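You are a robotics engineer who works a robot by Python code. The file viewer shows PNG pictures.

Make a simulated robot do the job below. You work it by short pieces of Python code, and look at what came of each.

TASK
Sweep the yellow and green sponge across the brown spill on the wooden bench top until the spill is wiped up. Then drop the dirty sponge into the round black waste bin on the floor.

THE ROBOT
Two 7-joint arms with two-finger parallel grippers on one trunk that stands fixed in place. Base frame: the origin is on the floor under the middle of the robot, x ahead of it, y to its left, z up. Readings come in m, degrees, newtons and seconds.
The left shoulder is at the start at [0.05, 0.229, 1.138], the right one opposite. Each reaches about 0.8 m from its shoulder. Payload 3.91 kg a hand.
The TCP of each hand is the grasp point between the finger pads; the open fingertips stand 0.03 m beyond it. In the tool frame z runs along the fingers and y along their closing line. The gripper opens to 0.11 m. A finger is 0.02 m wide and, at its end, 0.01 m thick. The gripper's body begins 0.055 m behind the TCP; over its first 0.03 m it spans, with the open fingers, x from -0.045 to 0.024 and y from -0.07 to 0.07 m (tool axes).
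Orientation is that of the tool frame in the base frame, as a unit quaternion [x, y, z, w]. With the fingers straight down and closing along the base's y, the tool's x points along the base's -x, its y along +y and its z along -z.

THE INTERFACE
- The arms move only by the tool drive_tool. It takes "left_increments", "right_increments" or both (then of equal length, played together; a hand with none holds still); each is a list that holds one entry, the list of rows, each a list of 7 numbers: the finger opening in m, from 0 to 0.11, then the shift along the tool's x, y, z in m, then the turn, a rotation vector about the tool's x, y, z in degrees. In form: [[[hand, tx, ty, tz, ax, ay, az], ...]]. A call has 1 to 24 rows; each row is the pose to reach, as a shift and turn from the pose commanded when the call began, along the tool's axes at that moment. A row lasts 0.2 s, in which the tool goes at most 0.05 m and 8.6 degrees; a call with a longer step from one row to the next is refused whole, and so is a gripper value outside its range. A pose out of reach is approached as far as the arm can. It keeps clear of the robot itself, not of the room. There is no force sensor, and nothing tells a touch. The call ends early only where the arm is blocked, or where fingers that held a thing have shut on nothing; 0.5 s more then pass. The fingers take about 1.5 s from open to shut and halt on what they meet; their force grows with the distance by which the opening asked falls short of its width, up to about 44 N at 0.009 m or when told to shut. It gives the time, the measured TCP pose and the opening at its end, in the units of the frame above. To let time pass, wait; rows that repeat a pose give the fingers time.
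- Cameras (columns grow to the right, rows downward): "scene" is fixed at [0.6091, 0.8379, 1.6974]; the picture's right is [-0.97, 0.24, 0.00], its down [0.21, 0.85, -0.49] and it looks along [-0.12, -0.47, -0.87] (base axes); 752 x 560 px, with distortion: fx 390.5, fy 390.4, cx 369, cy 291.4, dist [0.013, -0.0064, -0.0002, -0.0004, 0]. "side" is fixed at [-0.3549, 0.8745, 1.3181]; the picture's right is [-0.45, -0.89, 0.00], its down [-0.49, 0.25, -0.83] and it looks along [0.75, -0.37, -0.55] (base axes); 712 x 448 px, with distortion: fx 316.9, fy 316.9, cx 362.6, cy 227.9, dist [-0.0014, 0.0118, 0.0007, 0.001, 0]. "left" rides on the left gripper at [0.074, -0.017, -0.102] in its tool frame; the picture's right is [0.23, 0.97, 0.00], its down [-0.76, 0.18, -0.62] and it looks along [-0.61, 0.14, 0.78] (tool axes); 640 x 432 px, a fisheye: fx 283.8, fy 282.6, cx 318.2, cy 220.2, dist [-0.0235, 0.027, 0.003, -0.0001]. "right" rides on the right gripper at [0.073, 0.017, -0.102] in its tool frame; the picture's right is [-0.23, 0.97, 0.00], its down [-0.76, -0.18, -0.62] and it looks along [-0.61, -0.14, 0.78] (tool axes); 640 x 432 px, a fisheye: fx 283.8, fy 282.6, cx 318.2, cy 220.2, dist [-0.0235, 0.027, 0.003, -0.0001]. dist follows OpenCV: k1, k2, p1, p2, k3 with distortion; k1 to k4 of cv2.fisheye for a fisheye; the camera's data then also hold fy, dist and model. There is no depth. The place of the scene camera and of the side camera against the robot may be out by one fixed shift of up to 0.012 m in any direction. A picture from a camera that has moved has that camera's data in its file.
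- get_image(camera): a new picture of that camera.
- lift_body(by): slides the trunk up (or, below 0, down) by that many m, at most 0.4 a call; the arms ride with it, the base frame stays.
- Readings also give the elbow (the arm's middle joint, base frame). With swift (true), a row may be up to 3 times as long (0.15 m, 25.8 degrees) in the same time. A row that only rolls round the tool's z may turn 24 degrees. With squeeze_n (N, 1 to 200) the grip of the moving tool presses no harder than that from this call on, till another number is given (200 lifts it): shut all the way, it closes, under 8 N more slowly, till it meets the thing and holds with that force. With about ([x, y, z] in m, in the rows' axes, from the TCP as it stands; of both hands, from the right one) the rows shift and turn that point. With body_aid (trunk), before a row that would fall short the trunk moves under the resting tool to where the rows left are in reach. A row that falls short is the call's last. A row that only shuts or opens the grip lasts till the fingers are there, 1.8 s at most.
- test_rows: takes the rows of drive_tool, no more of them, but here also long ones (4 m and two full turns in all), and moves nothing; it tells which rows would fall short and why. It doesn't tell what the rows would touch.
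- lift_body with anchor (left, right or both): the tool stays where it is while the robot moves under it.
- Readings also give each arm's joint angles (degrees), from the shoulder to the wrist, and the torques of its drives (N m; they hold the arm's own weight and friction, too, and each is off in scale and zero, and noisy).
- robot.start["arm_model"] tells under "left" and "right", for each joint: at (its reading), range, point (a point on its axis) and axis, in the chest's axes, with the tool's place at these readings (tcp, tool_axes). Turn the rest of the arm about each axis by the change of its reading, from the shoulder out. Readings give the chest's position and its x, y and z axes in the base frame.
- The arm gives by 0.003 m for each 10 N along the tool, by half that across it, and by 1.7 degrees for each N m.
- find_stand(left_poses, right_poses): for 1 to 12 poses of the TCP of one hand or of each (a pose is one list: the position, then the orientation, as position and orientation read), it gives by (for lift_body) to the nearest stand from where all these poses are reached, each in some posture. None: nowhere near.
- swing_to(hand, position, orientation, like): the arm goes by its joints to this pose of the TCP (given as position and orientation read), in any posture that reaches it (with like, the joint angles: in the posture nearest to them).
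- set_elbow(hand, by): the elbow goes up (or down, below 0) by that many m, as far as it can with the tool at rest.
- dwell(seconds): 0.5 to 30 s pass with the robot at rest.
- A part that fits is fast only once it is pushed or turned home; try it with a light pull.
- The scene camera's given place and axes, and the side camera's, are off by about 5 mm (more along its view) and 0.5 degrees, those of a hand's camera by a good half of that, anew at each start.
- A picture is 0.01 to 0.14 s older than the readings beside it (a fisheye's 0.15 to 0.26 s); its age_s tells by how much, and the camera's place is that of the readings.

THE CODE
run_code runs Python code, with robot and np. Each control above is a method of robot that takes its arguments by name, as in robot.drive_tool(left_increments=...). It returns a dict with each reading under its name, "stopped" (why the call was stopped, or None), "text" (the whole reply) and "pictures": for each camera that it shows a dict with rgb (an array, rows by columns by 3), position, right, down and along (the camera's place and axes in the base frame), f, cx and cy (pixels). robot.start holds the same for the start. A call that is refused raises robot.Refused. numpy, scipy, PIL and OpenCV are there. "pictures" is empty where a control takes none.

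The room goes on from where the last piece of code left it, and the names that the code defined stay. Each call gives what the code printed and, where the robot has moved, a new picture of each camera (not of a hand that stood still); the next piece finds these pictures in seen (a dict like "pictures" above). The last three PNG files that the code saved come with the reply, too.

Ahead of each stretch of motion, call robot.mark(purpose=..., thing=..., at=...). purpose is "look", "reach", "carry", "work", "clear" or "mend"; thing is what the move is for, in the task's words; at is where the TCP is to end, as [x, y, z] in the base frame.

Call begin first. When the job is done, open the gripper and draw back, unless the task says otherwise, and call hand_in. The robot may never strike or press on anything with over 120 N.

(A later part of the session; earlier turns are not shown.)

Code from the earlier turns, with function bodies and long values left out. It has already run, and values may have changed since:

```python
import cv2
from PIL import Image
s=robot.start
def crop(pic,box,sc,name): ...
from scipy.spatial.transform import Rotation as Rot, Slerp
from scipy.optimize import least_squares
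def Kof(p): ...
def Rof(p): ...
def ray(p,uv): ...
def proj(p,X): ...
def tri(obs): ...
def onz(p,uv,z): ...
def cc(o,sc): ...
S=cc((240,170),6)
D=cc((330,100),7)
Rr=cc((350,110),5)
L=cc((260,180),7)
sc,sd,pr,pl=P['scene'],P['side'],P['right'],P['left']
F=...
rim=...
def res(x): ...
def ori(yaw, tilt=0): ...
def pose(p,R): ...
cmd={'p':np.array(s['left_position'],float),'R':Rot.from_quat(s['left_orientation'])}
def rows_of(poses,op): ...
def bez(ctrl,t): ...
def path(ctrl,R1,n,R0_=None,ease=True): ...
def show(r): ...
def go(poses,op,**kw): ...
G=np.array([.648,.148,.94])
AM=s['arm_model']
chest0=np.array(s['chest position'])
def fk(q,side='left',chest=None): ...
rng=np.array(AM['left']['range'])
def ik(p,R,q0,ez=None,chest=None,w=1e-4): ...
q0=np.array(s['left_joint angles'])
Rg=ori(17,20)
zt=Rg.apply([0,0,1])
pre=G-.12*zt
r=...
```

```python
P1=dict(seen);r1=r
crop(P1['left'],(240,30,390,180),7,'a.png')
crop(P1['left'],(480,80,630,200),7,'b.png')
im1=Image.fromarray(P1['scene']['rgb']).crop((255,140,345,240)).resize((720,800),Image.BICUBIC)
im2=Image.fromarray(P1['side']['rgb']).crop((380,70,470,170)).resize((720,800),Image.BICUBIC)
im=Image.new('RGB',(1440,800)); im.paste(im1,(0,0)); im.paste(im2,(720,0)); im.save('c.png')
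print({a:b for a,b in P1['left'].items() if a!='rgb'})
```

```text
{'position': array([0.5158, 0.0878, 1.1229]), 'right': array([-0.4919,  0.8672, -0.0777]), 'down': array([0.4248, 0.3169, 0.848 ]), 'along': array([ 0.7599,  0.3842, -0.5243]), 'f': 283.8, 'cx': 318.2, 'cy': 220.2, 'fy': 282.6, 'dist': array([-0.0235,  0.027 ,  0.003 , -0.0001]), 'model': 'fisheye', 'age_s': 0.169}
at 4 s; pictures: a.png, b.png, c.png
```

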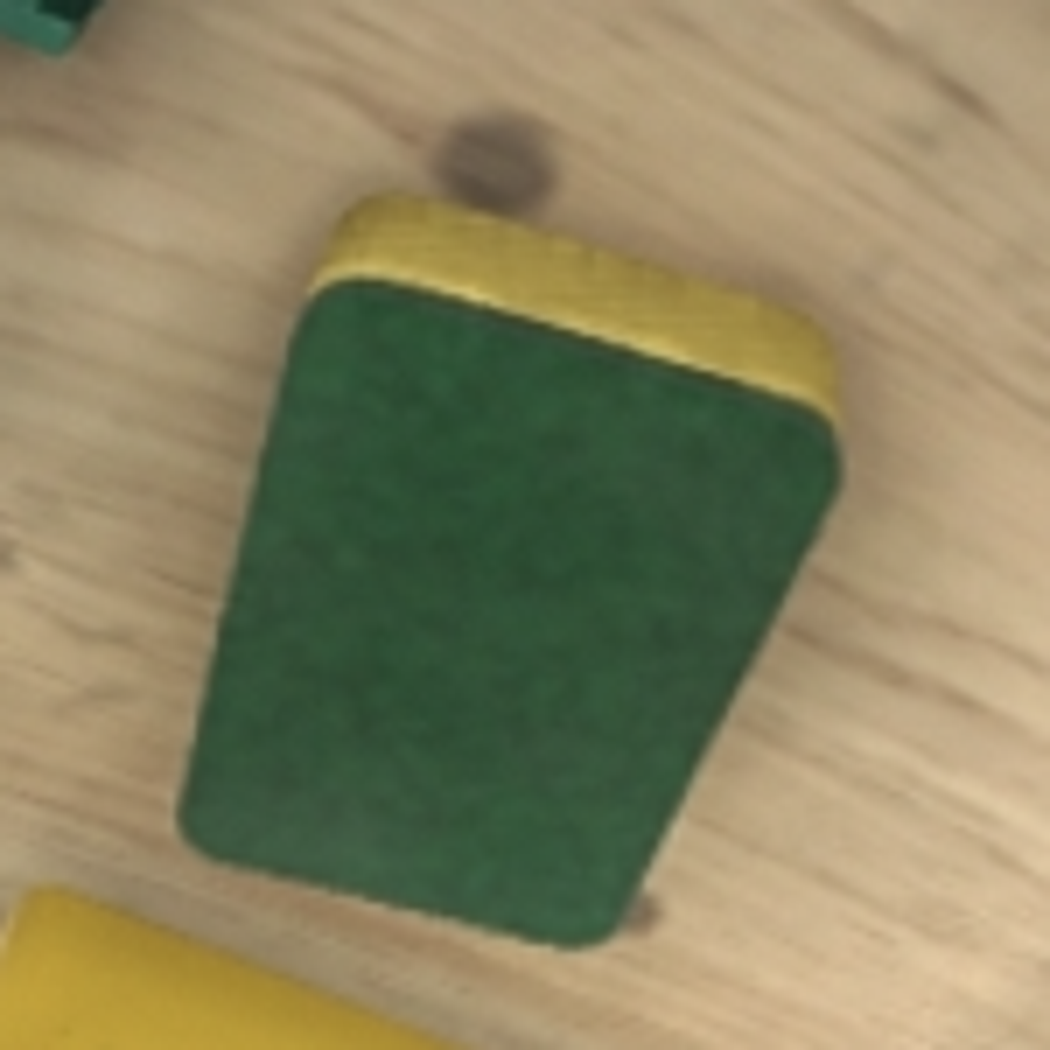

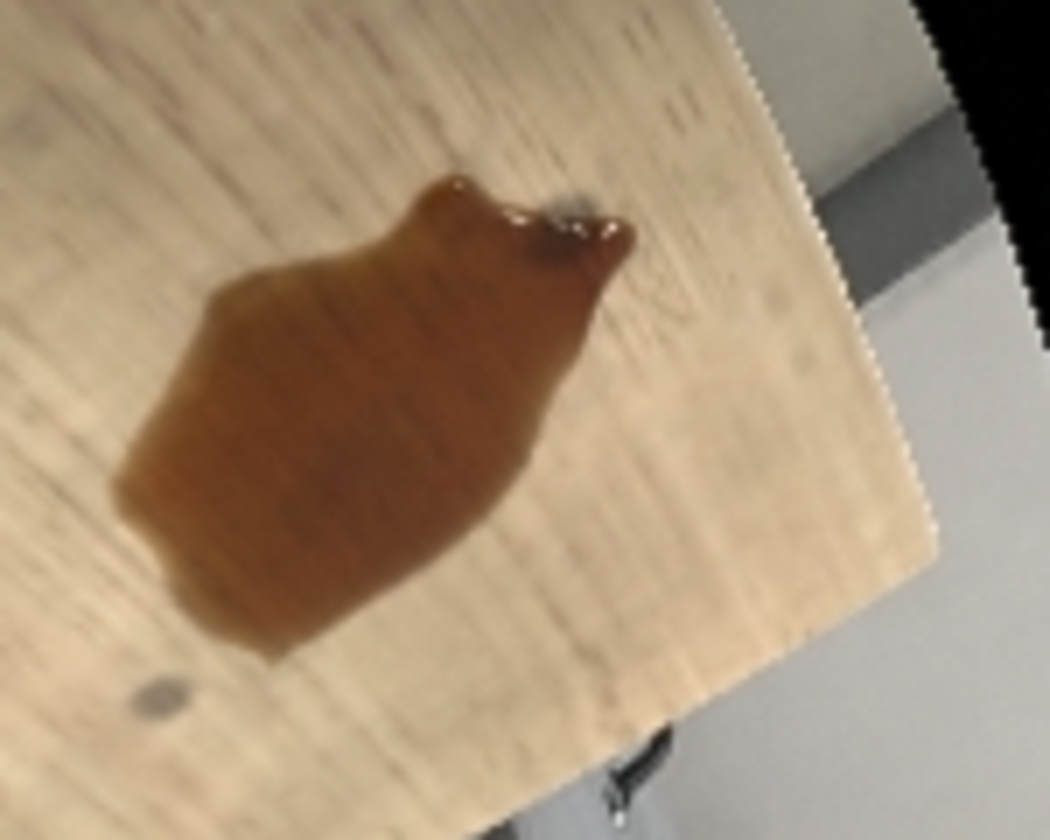

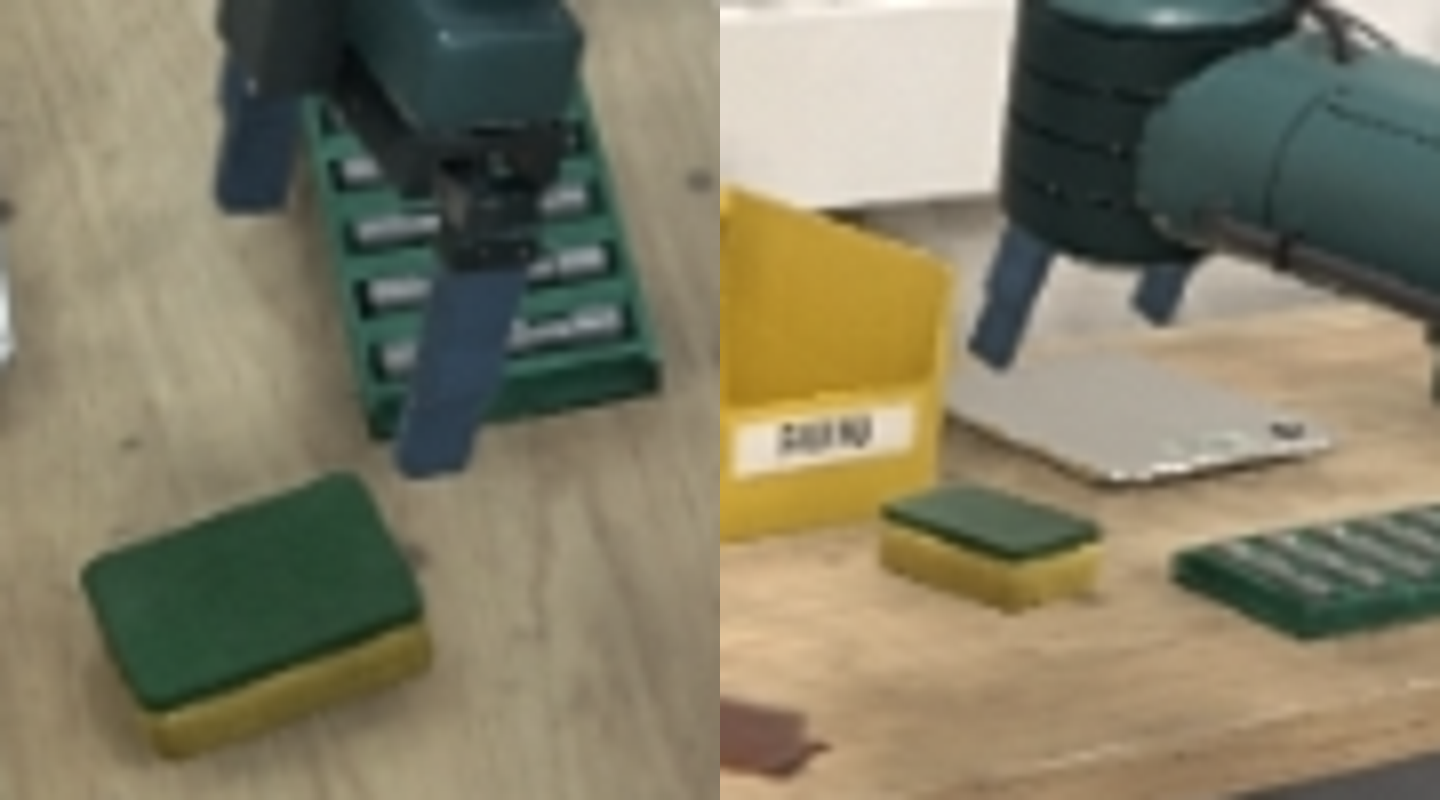

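```python
l1=P1['left'];A=cc((240,30),7);Bq=cc((480,80),7);S2=cc((255,140),8);D2=cc((380-90,70),8)
T={'corner':F['corner']+[(l1,Bq(941,552))],
'tip':F['tip']+[(l1,Bq(636,228))],
'tip2':F['tip2']+[(l1,Bq(458,174))],
'tip3':F['tip3']+[(l1,Bq(213,292))],
'tip4':F['tip4']+[(l1,Bq(274,662))],
'tip5':[(sc,S(553,655)),(pr,Rr(670,402)),(pl,L(208,482)),(l1,Bq(110,492))],
'knot':F['knot']+[(l1,Bq(162,699))],
'knot2':[(sc,S(398,238)),(pr,Rr(127,559)),(l1,A(496,166))],
'knot3':[(sc,S(174,431)),(l1,A(636,912))],
}
Rm=Rot.from_quat(r1['left_orientation']);pm=np.array(r1['left_position'])
tipL=pm+Rm.apply([0,.06,.03]);tipR=pm+Rm.apply([0,-.06,.03])
known=[('scene',sc,S2(432,476),pm+Rm.apply([0,.063,.03])),('scene',sc,S2(250,212),pm+Rm.apply([0,-.055,.03])),
       ('side',sd,D2(985,362),pm+Rm.apply([0,.063,.03])),('side',sd,D2(1148,317),pm+Rm.apply([0,-.055,.03]))]
for n,p,uv,X in known: print(n,proj(p,X)-uv)
name=lambda p:'scene' if p is sc else 'side' if p is sd else 'right' if p is pr else 'left'
cams=['scene','side','right','left']
def adj(p,x,n=None):
    i=cams.index(n or name(p));e=x[6*i:6*i+6];R=Rof(p);q=dict(p)
    q['position']=p['position']+R@e[:3];R2=R@Rot.from_rotvec(e[3:]).as_matrix()
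    q['right'],q['down'],q['along']=R2.T;return q
keys=list(T)
sig=np.r_[[.008]*3,[.008]*3,[.008]*3,[.008]*3,[.002]*3,[.005]*3,[.002]*3,[.005]*3]
def resb(x):
    e=list(x[:24]/sig);z=x[24]
    for j,k in enumerate(keys):
        X=np.r_[x[25+2*j:27+2*j],z]
        for p,uv in T[k]: e+=list((proj(adj(p,x),X)[0]-uv)/.5)
    for n,p,uv,X in known: e+=list((proj(adj(p,x),X)[0]-uv)/.7)
    return np.array(e)
x0=np.r_[np.zeros(24),.9,np.concatenate([tri(T[k])[0][:2] for k in keys])]
rb=least_squares(resb,x0,x_scale=.01);xb=rb.x
cov=np.linalg.inv(rb.jac.T@rb.jac)
print(xb[:24].reshape(4,6),'z',xb[24],np.sqrt(cov[24,24]),'rms',np.sqrt(np.mean(rb.fun**2)))
for j,k in enumerate(keys):print(k,xb[25+2*j:27+2*j])
ZT=xb[24]
# sponge top edges: (camera, pixel, side) side: 0 near,1 far,2 left(+y),3 right
E=[(l1,A(450,293),0),(l1,A(750,387),0),(l1,A(250,868),1),(l1,A(520,940),1),(l1,A(815,540),2),(l1,A(660,862),2),(l1,A(275,400),3),(l1,A(195,735),3),
   (sc,S2(130,541),3),(sc,S2(290,483),3),(sc,S2(95,612),1),(sc,S2(122,670),1),(sc,S2(378,512),0),(sc,S2(405,572),0),
   (sd,D2(990,492),3),(sd,D2(1070,515),3),(sd,D2(905,497),1),(sd,D2(935,489),1)]
E[0]=(l1,A(448,300),0);E[1]=(l1,A(747,395),0)
def ress(y):
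    c=y[:2];u=np.array([np.cos(y[2]),np.sin(y[2])]);v=np.array([-u[1],u[0]]);e=[]
    for p,uv,k in E:
        d=onz(adj(p,xb),uv,y[5])[:2]-c
        e.append([d@u+y[3]/2,d@u-y[3]/2,d@v-y[4]/2,d@v+y[4]/2][k]/(.0005 if p is l1 else .0015 if p is sc else .004))
    return e
rs=least_squares(ress,[.656,.15,.3,.09,.06,.93]);print('sponge',rs.x,np.degrees(rs.x[2]),np.round(rs.fun,1))
y=rs.x;u=np.array([np.cos(y[2]),np.sin(y[2])])
for q in [(450,205),(750,290)]: print((onz(adj(l1,xb),A(*q),ZT)[:2]-y[:2])@u)
print('tray',onz(adj(l1,xb),A(62,56),ZT))
def res2(x): return [np.linalg.norm(onz(adj(p,xb),uv,x[2])[:2]-x[:2])-x[3] for p,uv in rim]
rr=least_squares(res2,[.3,.7,.3,.12]);print('bin',rr.x,np.round(rr.fun,3))
```

```text
scene [[-3.0165 -2.3064]]
scene [[-2.4512 -1.0622]]
side [[0.1612 2.1151]]
side [[-0.4654  2.1182]]
[[-0.0034 -0.0069  0.0074 -0.002  -0.0057 -0.0028]
 [-0.0006  0.0006 -0.0019 -0.0057 -0.0027  0.0056]
 [-0.0014  0.0003 -0.0051  0.0007  0.009   0.0004]
 [ 0.002  -0.0004 -0.0045 -0.009  -0.0036  0.0012]] z 0.900411334051812 0.001498505218754388 rms 0.825621964792318
corner [0.4581 0.501 ]
tip [0.4875 0.3634]
tip2 [0.5076 0.3287]
tip3 [0.5494 0.3182]
tip4 [0.5864 0.4059]
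tip5 [0.5865 0.3419]
knot [0.6092 0.3967]
knot2 [0.6136 0.1177]
knot3 [0.7192 0.2   ]
sponge [0.662  0.1445 0.2178 0.0973 0.0653 0.9304] 12.479912988974961 [-1.5  0.1 -1.   1.  -1.1  1.1  0.4  0.7 -1.7 -2.  -0.2 -0.2  1.6  2.5  1.1  0.4  0.6  0.5]
-0.0458574779588447
-0.04649651727321048
tray [0.6245 0.0649 0.9004]
bin [0.3579 0.7317 0.2635 0.12  ] [ 0.001 -0.001  0.    -0.002 -0.    -0.001 -0.001 -0.     0.002 -0.    -0.     0.     0.003 -0.003  0.     0.     0.001  0.    -0.     0.001  0.003
 -0.001  0.    -0.001]
at 4 s; pictures: none, as the robot has not moved
```

```python
Rg=ori(12.5,20);G=np.array([.655,.143,.9395])
dn=path([cmd['p'],G],Rg,6)
ops=[.11,.106,.102,.098,.095,.095]
t=robot.test_rows(left_increments=[rows_of(dn,ops)])['text'];print(t)
if 'short' not in t or 'no row' in t.lower():
    robot.mark(purpose="reach",thing="yellow and green sponge",at=[float(v) for v in G])
    r=go(dn+[dn[-1]],ops+[0.0],squeeze_n=25)
```

```text
every row is in reach
stopped None
time 9.1
left_position [0.6557, 0.1421, 0.941]
left_orientation [-0.109, 0.979, 0.017, 0.174]
left_opening 0.0268
left_joint angles [86.8, 18.5, -87.8, 59.1, -109.6, 77.4, -124.9]
left_joint torques [12.2, 0.59, 3.78, 0.97, -0.03, -0.12, 0.12]
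left_elbow [0.3504, 0.3091, 1.1206]
right_position [0.3463, 0.069, 1.2024]
chest position [-0.0004, 0.0004, 1.137]
err [ 0.0007 -0.0009  0.0015] [-0.232  -0.1815  0.1592]
at 9 s; pictures: scene, left, side
```

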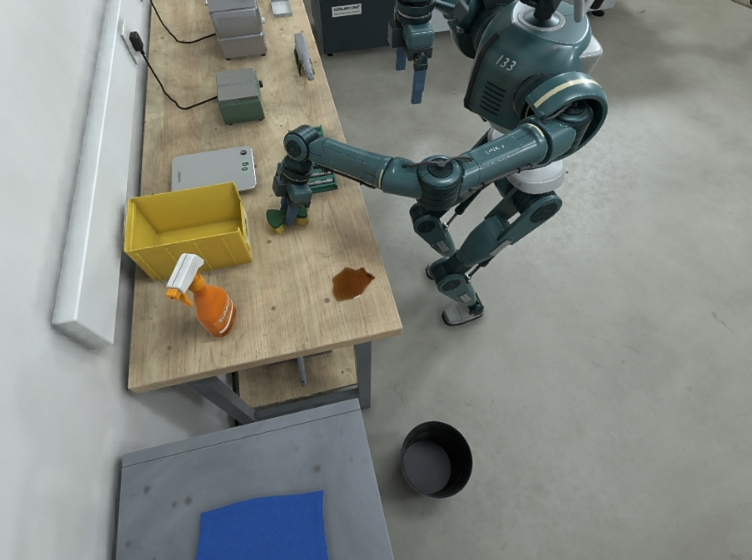

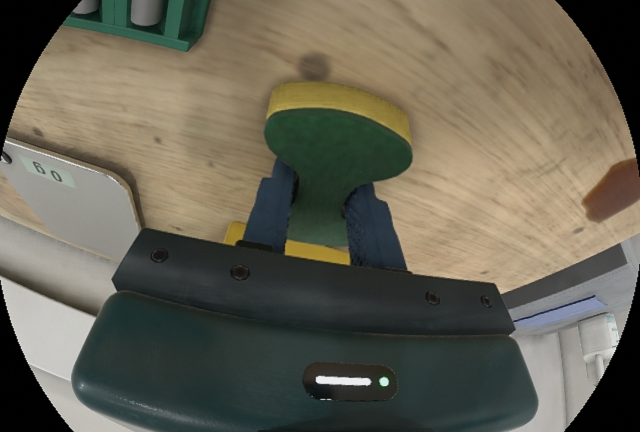

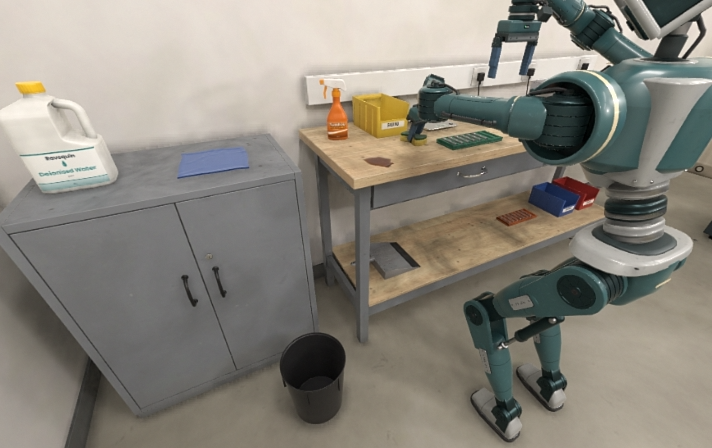

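```python
P2=dict(seen);r2=r
im1=Image.fromarray(P2['scene']['rgb']).crop((250,170,330,250)).resize((720,720),Image.BICUBIC)
im2=Image.fromarray(P2['side']['rgb']).crop((385,100,445,160)).resize((720,720),Image.BICUBIC)
im=Image.new('RGB',(1440,720)); im.paste(im1,(0,0)); im.paste(im2,(720,0)); im.save('c.png')
def top(p,n,x=(.43,.70),y=(.20,.53),res=.0005):
    xs=np.arange(x[1],x[0],-res);ys=np.arange(y[1],y[0],-res)
    X,Y=np.meshgrid(xs,ys,indexing='ij');pts=np.stack([X,Y,np.full_like(X,ZT)],-1).reshape(-1,3)
    uv=proj(adj(p,xb,n),pts).reshape(len(xs),len(ys),2).astype(np.float32)
    im=cv2.remap(np.ascontiguousarray(p['rgb']),uv[...,0],uv[...,1],cv2.INTER_CUBIC)
    for gx in np.arange(.45,x[1],.05):
        i=int((x[1]-gx)/res);cv2.line(im,(0,i),(12,i),(0,0,255));cv2.putText(im,'%.2f'%gx,(14,i+4),0,.4,(0,0,255))
    for gy in np.arange(.25,y[1],.05):
        j=int((y[1]-gy)/res);cv2.line(im,(j,0),(j,12),(0,0,255));cv2.putText(im,'%.2f'%gy,(j-14,24),0,.4,(0,0,255))
    return im
Image.fromarray(np.hstack([top(sc,'scene'),top(l1,'left')])).save('a.png')
Rw=ori(5,20)
tp=[(G+[-.01,.01,.03],Rg),(np.array([.56,.27,.96]),Rw),(np.array([.56,.275,.936]),Rw),(np.array([.56,.45,.936]),Rw),(np.array([.51,.45,.936]),Rw),(np.array([.51,.27,.936]),Rw),(np.array([.58,.27,.936]),Rw),(np.array([.58,.45,.936]),Rw)]
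print(robot.test_rows(left_increments=[rows_of(tp,.045)])['text'])
```

```text
every row is in reach
at 9 s; pictures: scene, side, c.png, a.png
```

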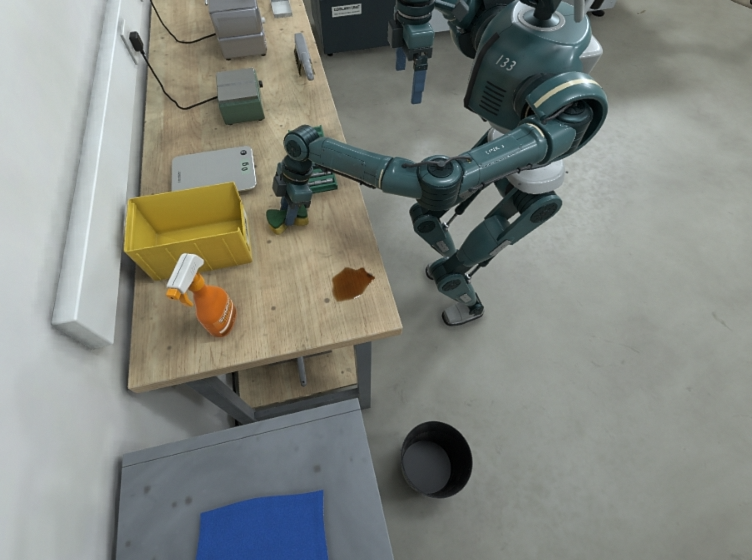

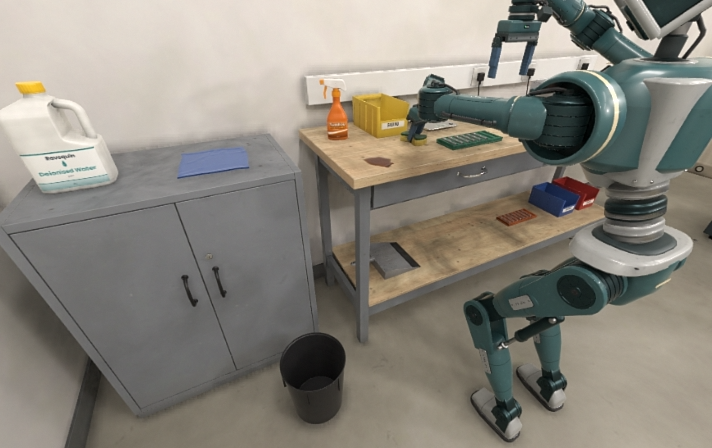

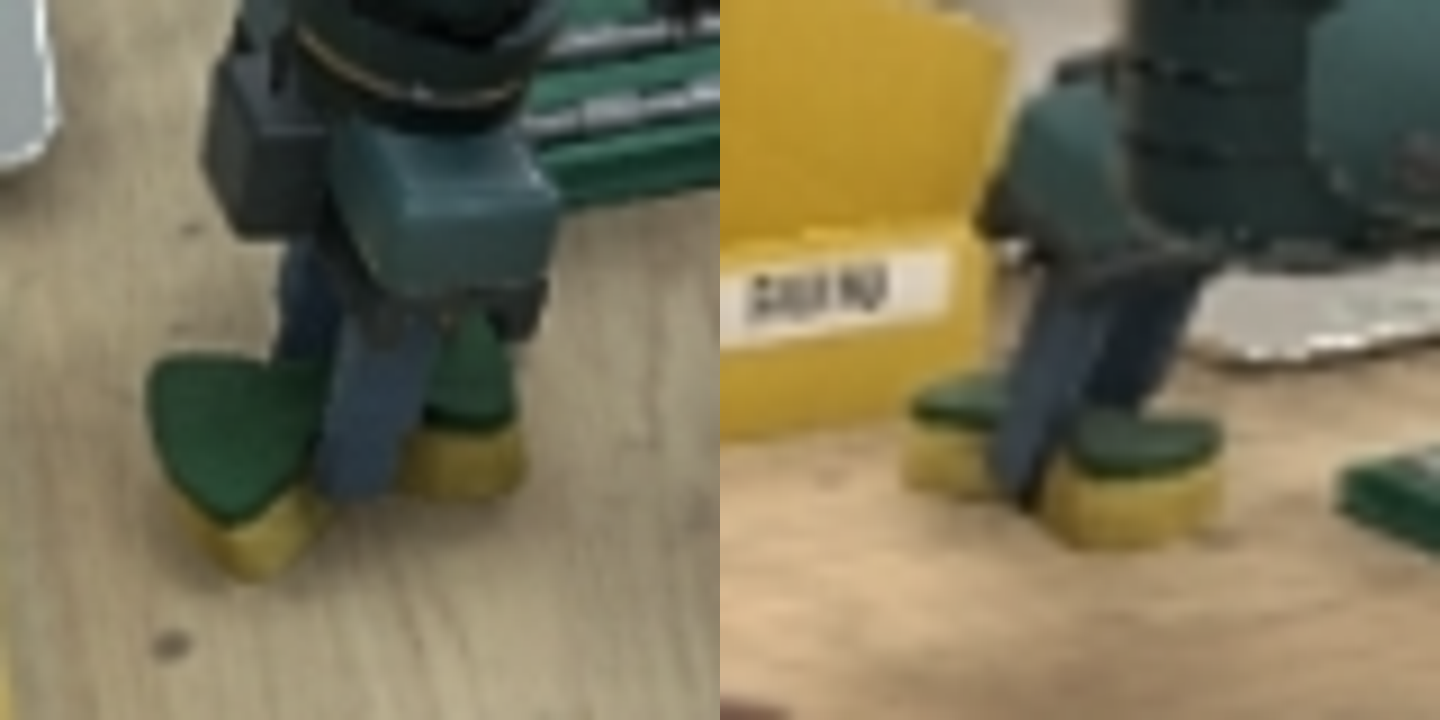

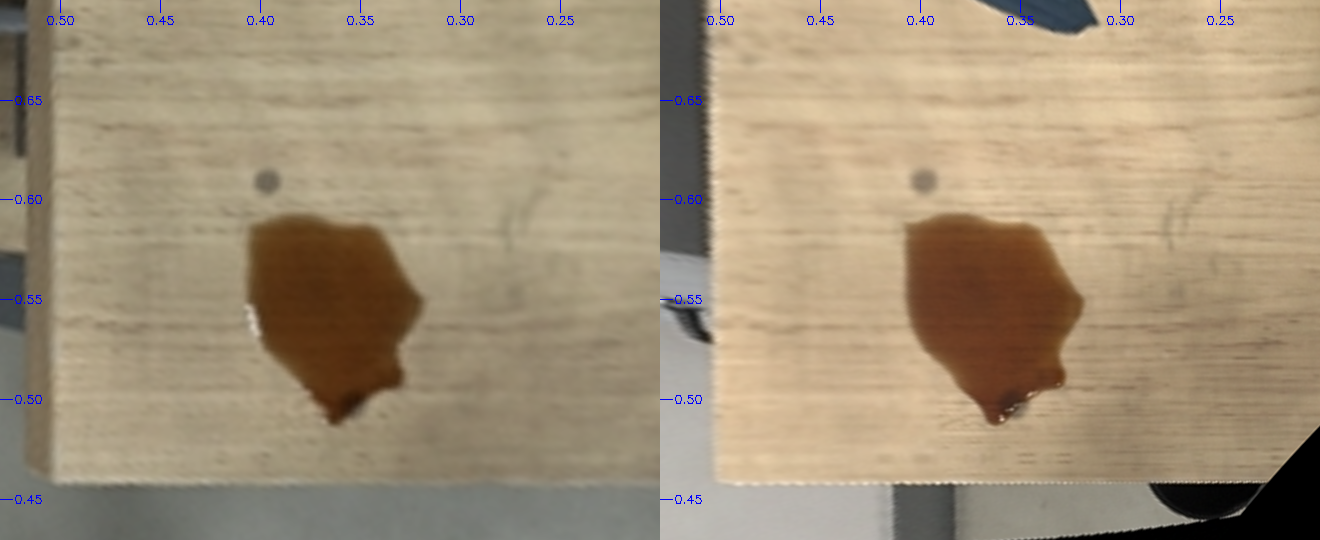

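```python
Rw=ori(2,20);OP=.042
W0=np.array([.518,.272,.936])
robot.mark(purpose="carry",thing="yellow and green sponge",at=[float(v) for v in W0])
cp=path([cmd['p'],cmd['p']+[-.005,.005,.06],W0+[.005,-.01,.065],W0],Rw,11)
r=go(cp,OP)
```

```text
stopped None
time 11.7
left_position [0.5181, 0.2701, 0.9381]
left_orientation [-0.019, 0.984, 0.001, 0.175]
left_opening 0.0436
left_joint angles [84.5, 56.7, -86.8, 104.2, -108.7, 76.3, -128.5]
left_joint torques [7.43, 1.54, 4.21, 0.43, 0.01, 0.36, 0.03]
left_elbow [0.2353, 0.4773, 1.1204]
right_position [0.3463, 0.0688, 1.2024]
chest position [-0.0004, 0.0001, 1.1371]
err [ 0.0001 -0.0019  0.0021] [-0.2623 -0.1733  0.165 ]
at 12 s; pictures: scene, left, side
```

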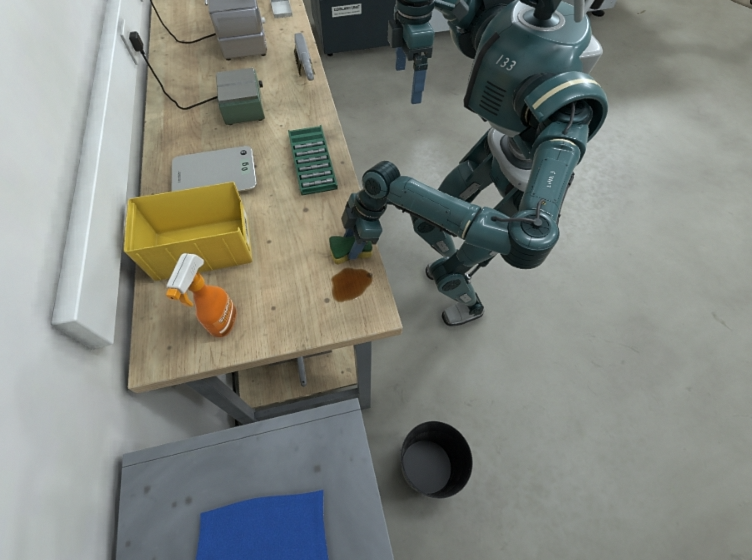

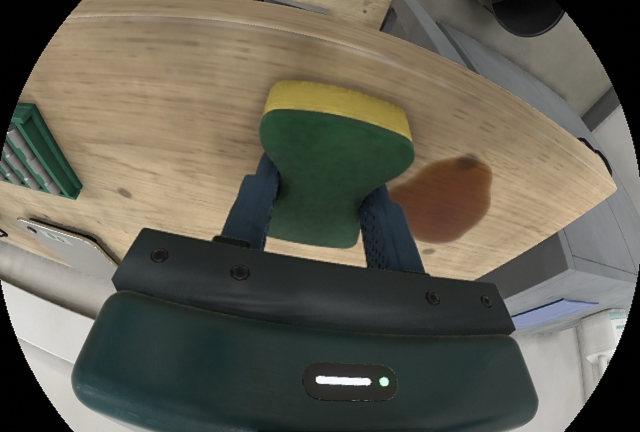

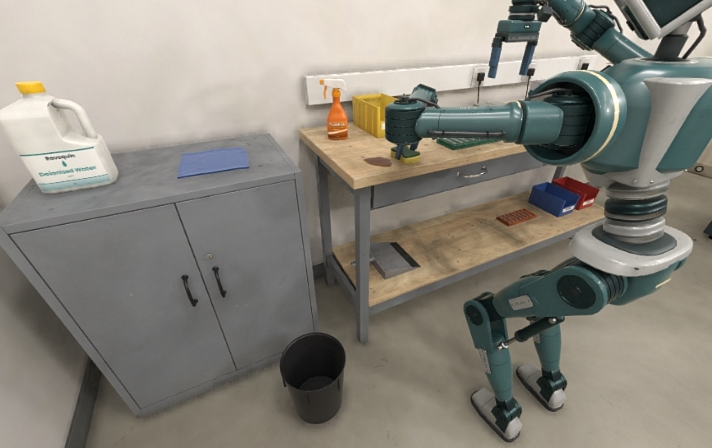

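```python
P3=dict(seen)
W1=np.array([.518,.445,.9355])
robot.mark(purpose="work",thing="brown spill",at=[float(v) for v in W1])
r=go(path([np.r_[cmd['p'][:2],.9355],W1],Rw,16,ease=False),OP)
def look():
    a=robot.get_image(camera='scene')['pictures']['scene'];b=robot.get_image(camera='left')['pictures']['left'];c=robot.get_image(camera='right')['pictures']['right']
    Image.fromarray(np.hstack([top(a,'scene'),top(b,'left'),top(c,'right')])).save('a.png');return a,b,c
_=look()
```

```text
stopped None
time 15.4
left_position [0.5177, 0.4449, 0.9381]
left_orientation [-0.018, 0.985, 0.0, 0.174]
left_opening 0.0435
left_joint angles [81.6, 72.3, -83.4, 90.7, -99.4, 69.8, -158.3]
left_joint torques [6.36, 3.47, 4.58, -0.55, -0.39, 0.12, 0.01]
left_elbow [0.1607, 0.5188, 1.1246]
right_position [0.3462, 0.0686, 1.2024]
chest position [-0.0005, 0.0, 1.137]
err [-0.0003 -0.0001  0.0026] [-0.3573 -0.0421  0.0306]
at 16 s; pictures: scene, left, side, a.png
```

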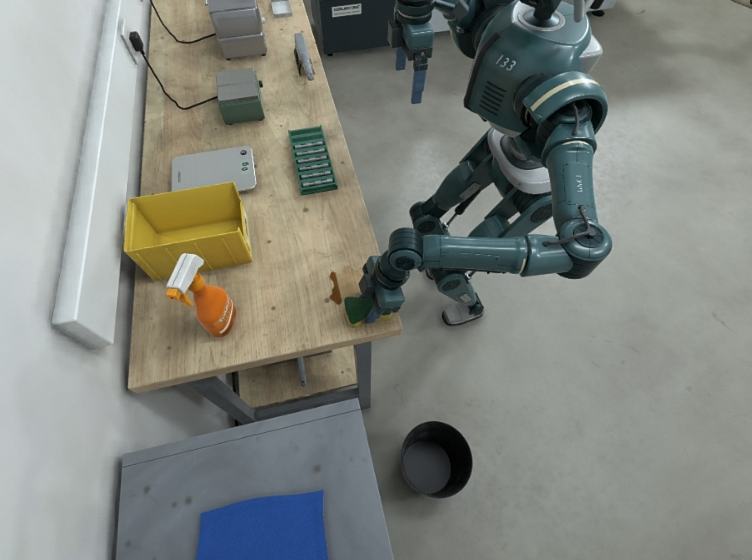

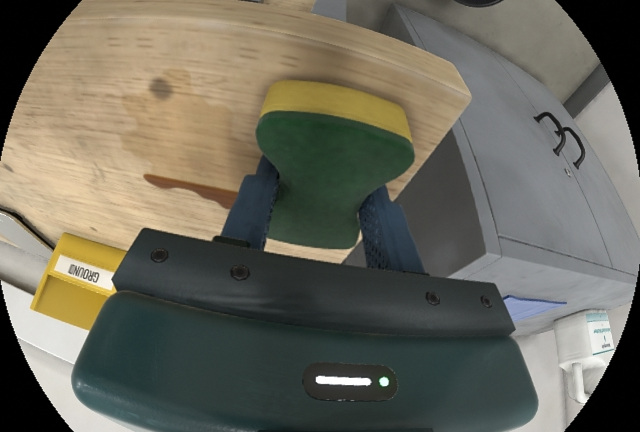

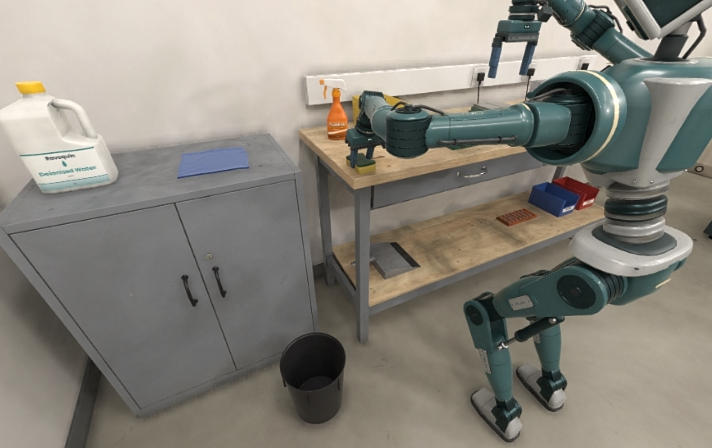

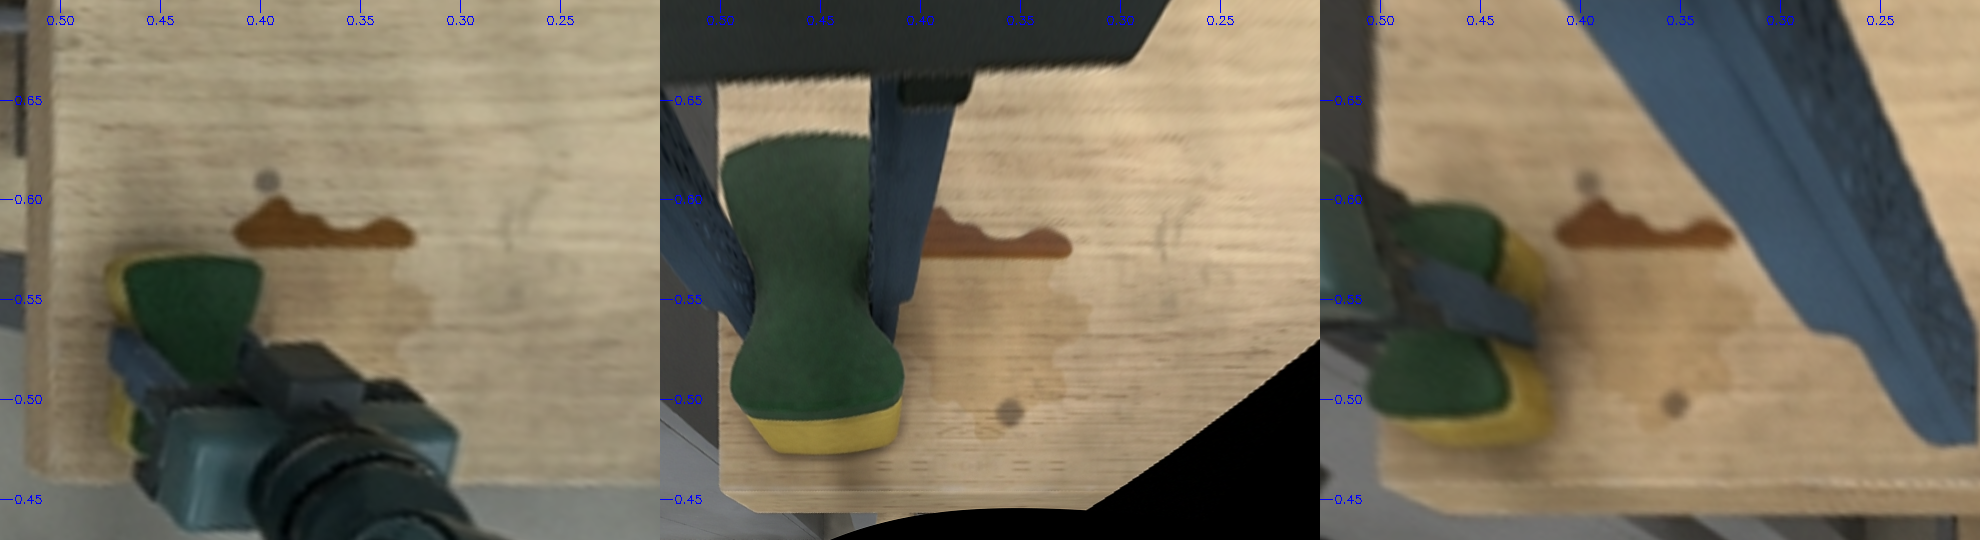

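```python
def poly(pts,step=.011):
    pts=np.array(pts,float);al=np.r_[0,np.cumsum(np.linalg.norm(np.diff(pts,axis=0),axis=1))]
    n=min(24,int(np.ceil(al[-1]/step)))
    return [(np.array([np.interp(al[-1]*i/n,al,pts[:,k]) for k in range(3)]),Rw) for i in range(1,n+1)]
zw=.935
turn=[bez([[.518,.445,zw],[.545,.452,zw],[.561,.45,zw],[.561,.425,zw]],t) for t in np.linspace(0,1,20)]
W2=np.array([.561,.275,zw])
robot.mark(purpose="work",thing="brown spill",at=[float(v) for v in W2])
r=go(poly(turn+[W2]),OP)
_=look()
```

```text
stopped None
time 19.9
left_position [0.56, 0.2752, 0.9368]
left_orientation [-0.019, 0.985, 0.005, 0.174]
left_opening 0.0436
left_joint angles [86.0, 51.2, -88.3, 93.1, -107.0, 74.8, -133.8]
left_joint torques [8.67, -0.82, 4.65, 1.86, 0.47, -0.41, 0.1]
left_elbow [0.2599, 0.4564, 1.1212]
right_position [0.3462, 0.0691, 1.2023]
chest position [-0.0001, 0.0009, 1.1364]
err [-0.001   0.0002  0.0018] [ 0.1867 -0.0326  0.2428]
at 20 s; pictures: scene, left, side, a.png
```

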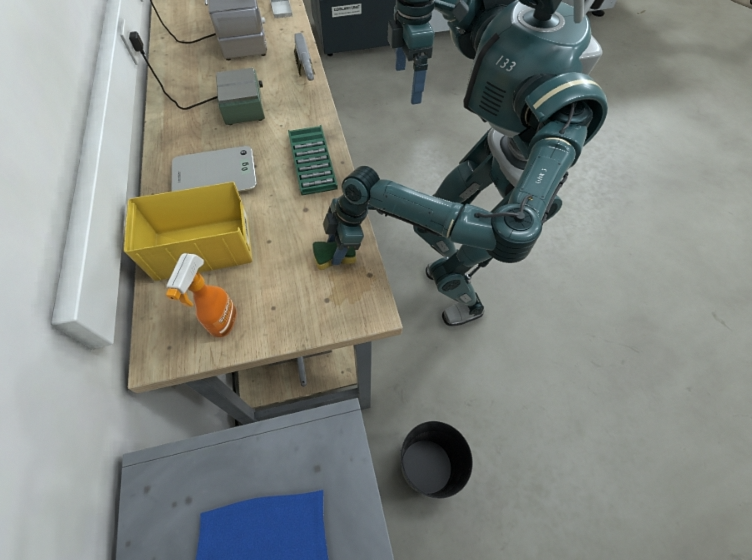

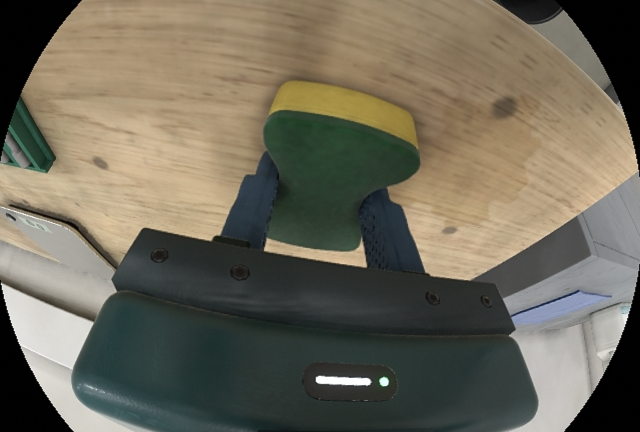

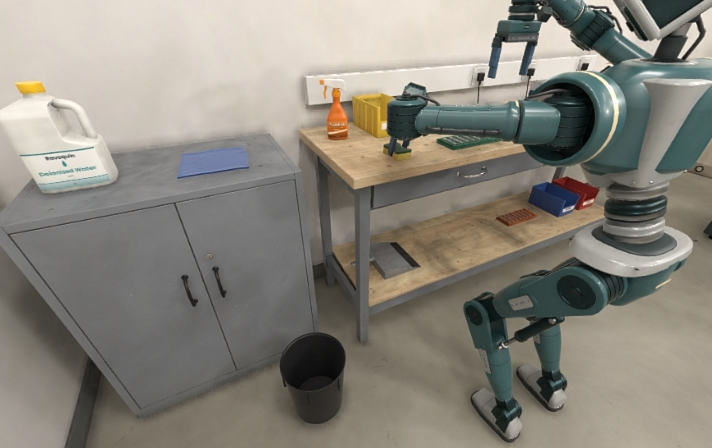

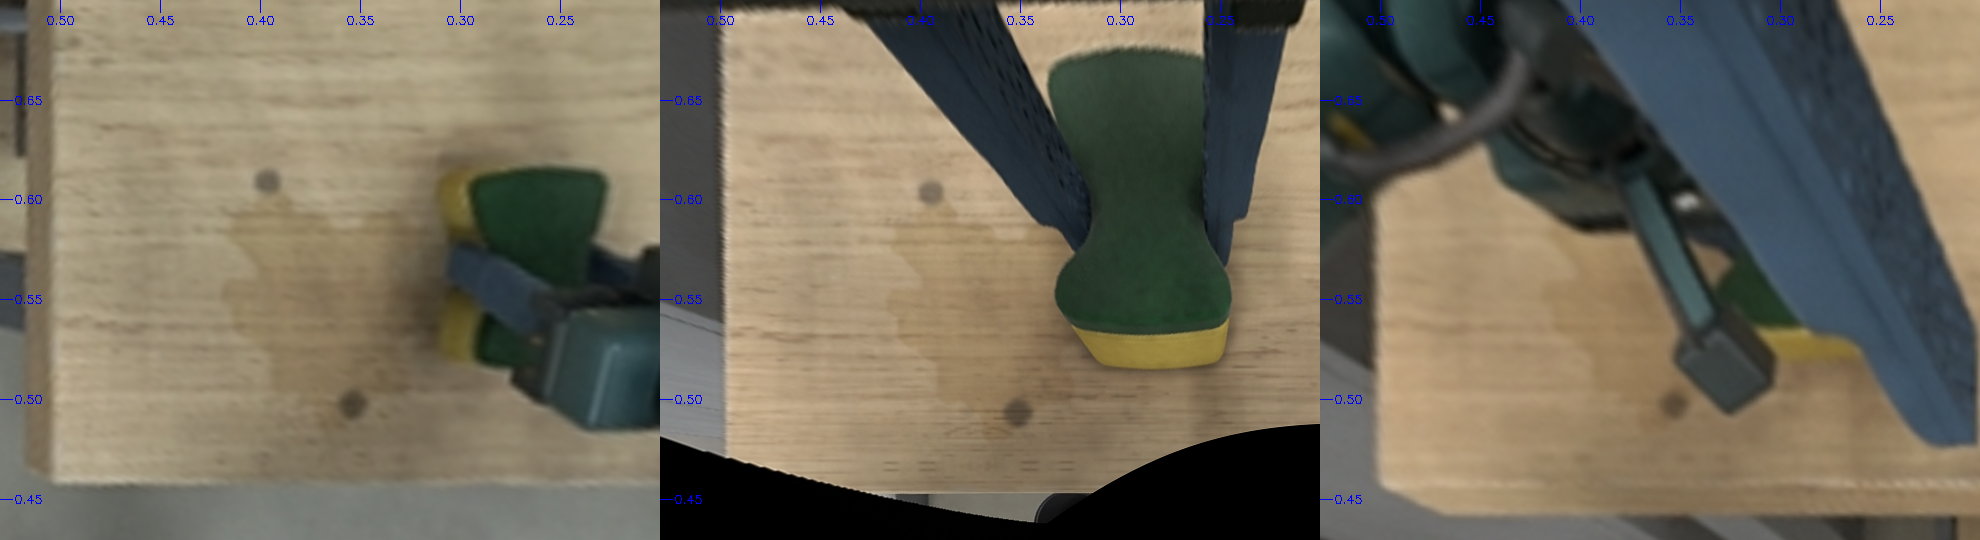

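```python
pass2=_
zw=.934
turn=[bez([[.561,.275,zw],[.54,.268,zw],[.523,.27,zw],[.523,.295,zw]],t) for t in np.linspace(0,1,20)]
W3=np.array([.535,.458,zw])
robot.mark(purpose="work",thing="brown spill",at=[float(v) for v in W3])
ps=poly(turn+[[.523,.37,zw],W3])
t=robot.test_rows(left_increments=[rows_of(ps,OP)])['text'];print(t)
if t.startswith('every'):
    r=go(ps,OP)
    pass3=look()
    def chroma(p,n):
        im=cv2.GaussianBlur(top(p,n).astype(float),(0,0),3)+1
        c=np.log(im[...,0]/im[...,2]);c-=np.median(c[60:140,100:300]);return c
    cs=[chroma(p,'scene') for p in (sc,pass2[0],pass3[0])]
    Image.fromarray(np.clip(np.hstack(cs)*700+90,0,255).astype(np.uint8)).save('b.png')
```

```text
every row is in reach
stopped None
time 24.3
left_position [0.5341, 0.4561, 0.9366]
left_orientation [-0.016, 0.985, 0.0, 0.174]
left_opening 0.0436
left_joint angles [82.8, 69.8, -84.5, 84.8, -98.2, 69.3, -161.9]
left_joint torques [6.21, 3.98, 4.29, -1.17, -0.47, 0.18, 0.04]
left_elbow [0.1752, 0.5136, 1.1218]
right_position [0.3451, 0.0678, 1.2028]
chest position [-0.0002, -0.0001, 1.1369]
err [-0.0009 -0.0019  0.0026] [-0.3176 -0.0414 -0.195 ]
at 25 s; pictures: scene, left, side, a.png, b.png
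```

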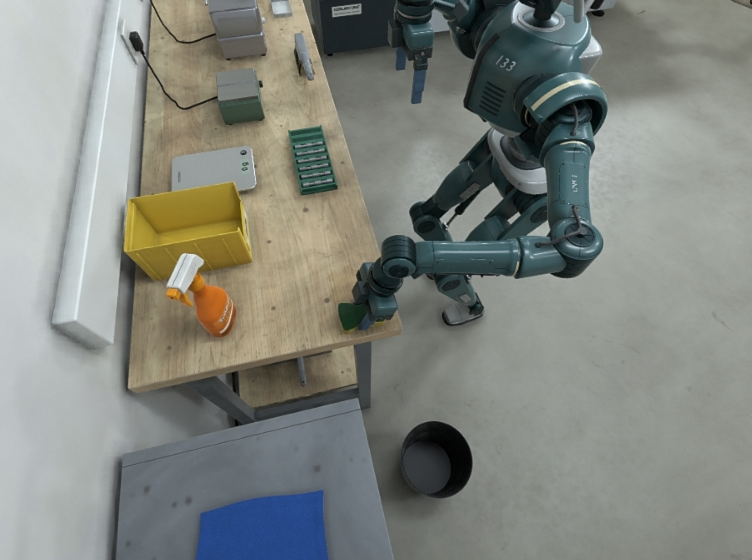

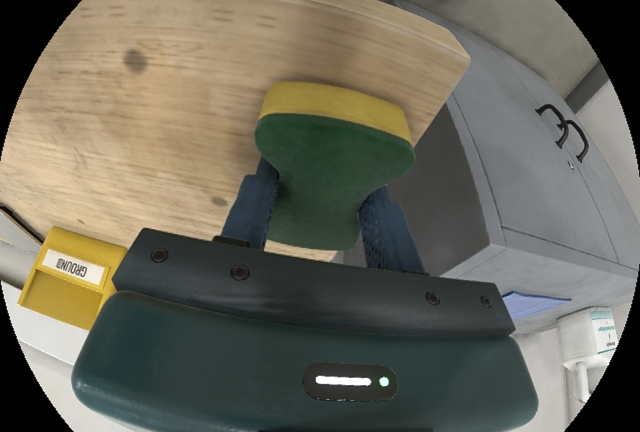

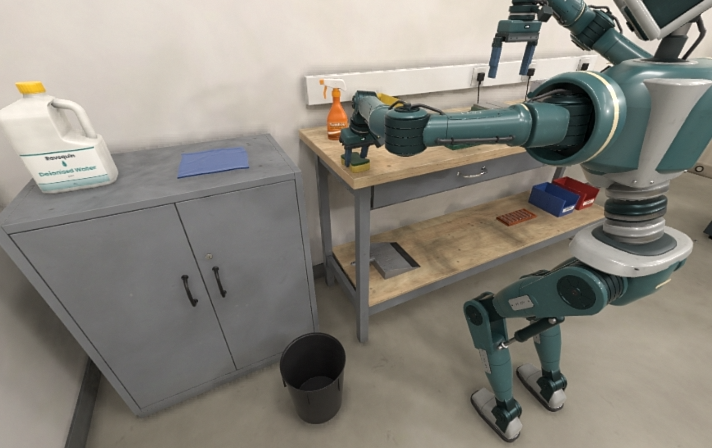

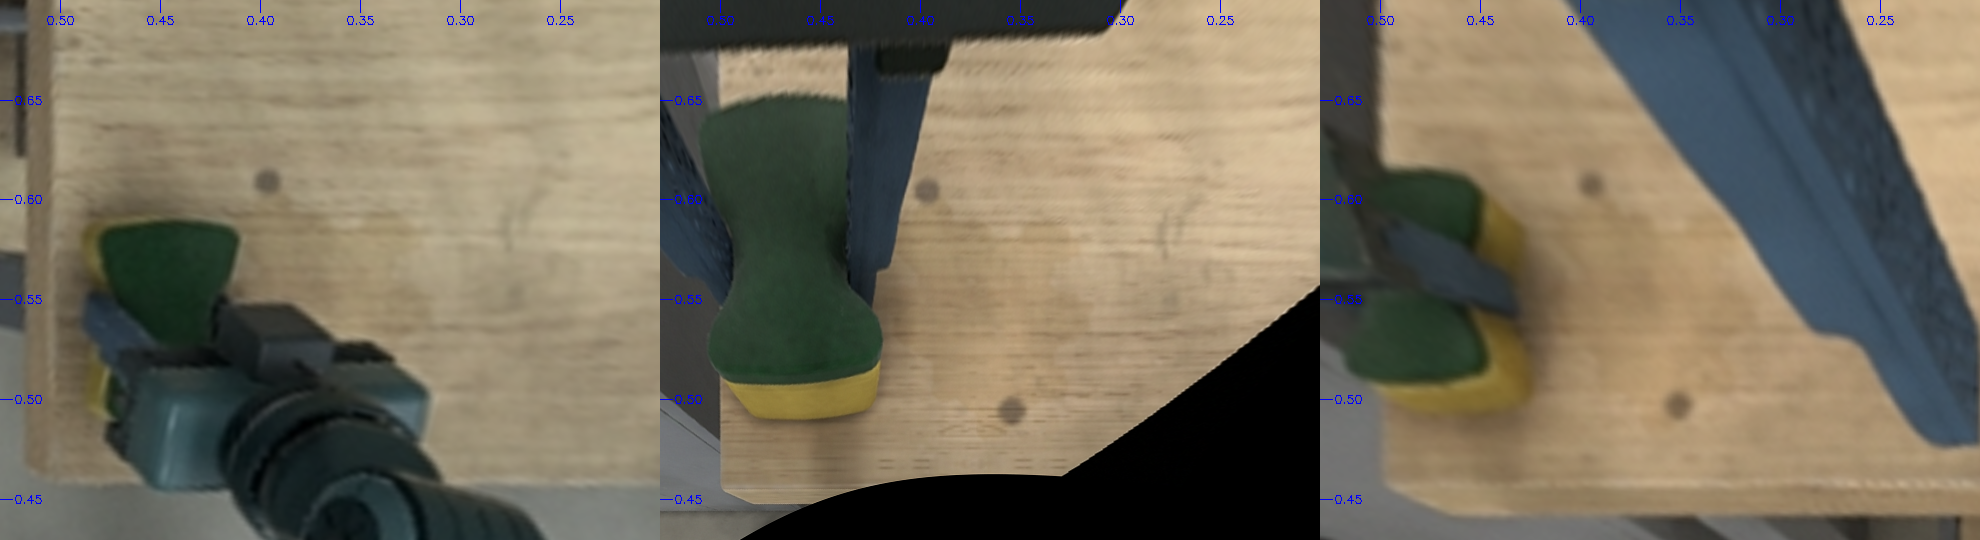

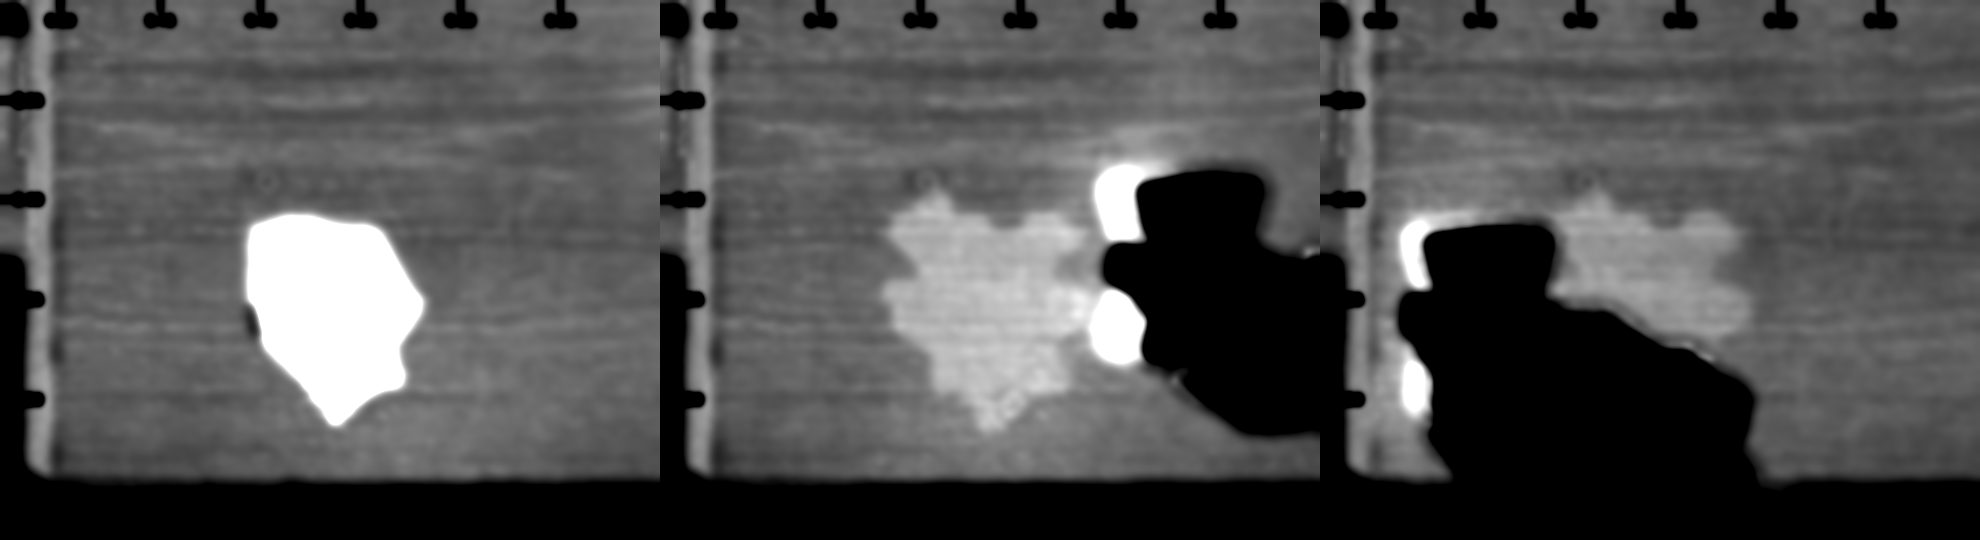

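```python
a_sc,a_sd,a_pl=adj(sc,xb),adj(sd,xb),adj(pl,xb)
print('cab corner',tri([(a_sc,(358,399)),(a_sd,(301,170))]))
print('cab foot',onz(a_sd,(136,418),0),onz(a_pl,(366,129),0))
print('handles',tri([(a_pl,(478,203)),(a_sd,(220,283))]),tri([(a_pl,(497,210)),(a_sd,(189,292))]))
print('knee',tri([(a_sc,(447,272)),(a_sd,(483,310))]))
BIN=rr.x[:2];Rb=ori(55,20);ub=np.array([np.cos(np.radians(55)),np.sin(np.radians(55))])
Dp=np.r_[BIN-.009*ub,.79]
p0=cmd['p']
bp=path([p0,p0+[0,0,.09],[.42,.56,1.04],np.r_[Dp[:2],1.02],Dp],Rb,17)
for p,R in bp: print(p)
print(robot.test_rows(left_increments=[rows_of(bp,OP)])['text'])
```

```text
cab corner (array([0.5886, 0.6317, 0.9042]), [[-0.1, -1.5], [-0.9, 0.3]])
cab foot [0.6101 1.4025 0.    ] [0.6023 0.6416 0.    ]
handles (array([0.5474, 0.9589, 0.5865]), [[-0.2, -0.6], [-0.5, -0.4]]) (array([0.5482, 1.0533, 0.5909]), [[-0.5, -1.3], [-1.2, -1.2]])
knee (array([0.1482, 0.1442, 0.4441]), [[-0.1, 1.3], [1.2, -0.7]])
[0.5338 0.4591 0.9486]
[0.5281 0.4646 0.9672]
[0.5162 0.4768 0.9852]
[0.4992 0.4956 0.9992]
[0.4793 0.5195 1.0081]
[0.4581 0.5469 1.0115]
[0.4368 0.5767 1.0093]
[0.4164 0.6074 1.0008]
[0.3981 0.6372 0.9858]
[0.3826 0.6642 0.9644]
[0.3708 0.6863 0.9376]
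[0.3627 0.7025 0.9079]
[0.3576 0.7132 0.8779]
[0.3547 0.7196 0.8497]
[0.3533 0.7228 0.8249]
[0.3528 0.724  0.8047]
[0.3527 0.7243 0.79  ]
every row is in reach
at 26 s; pictures: scene, side
```

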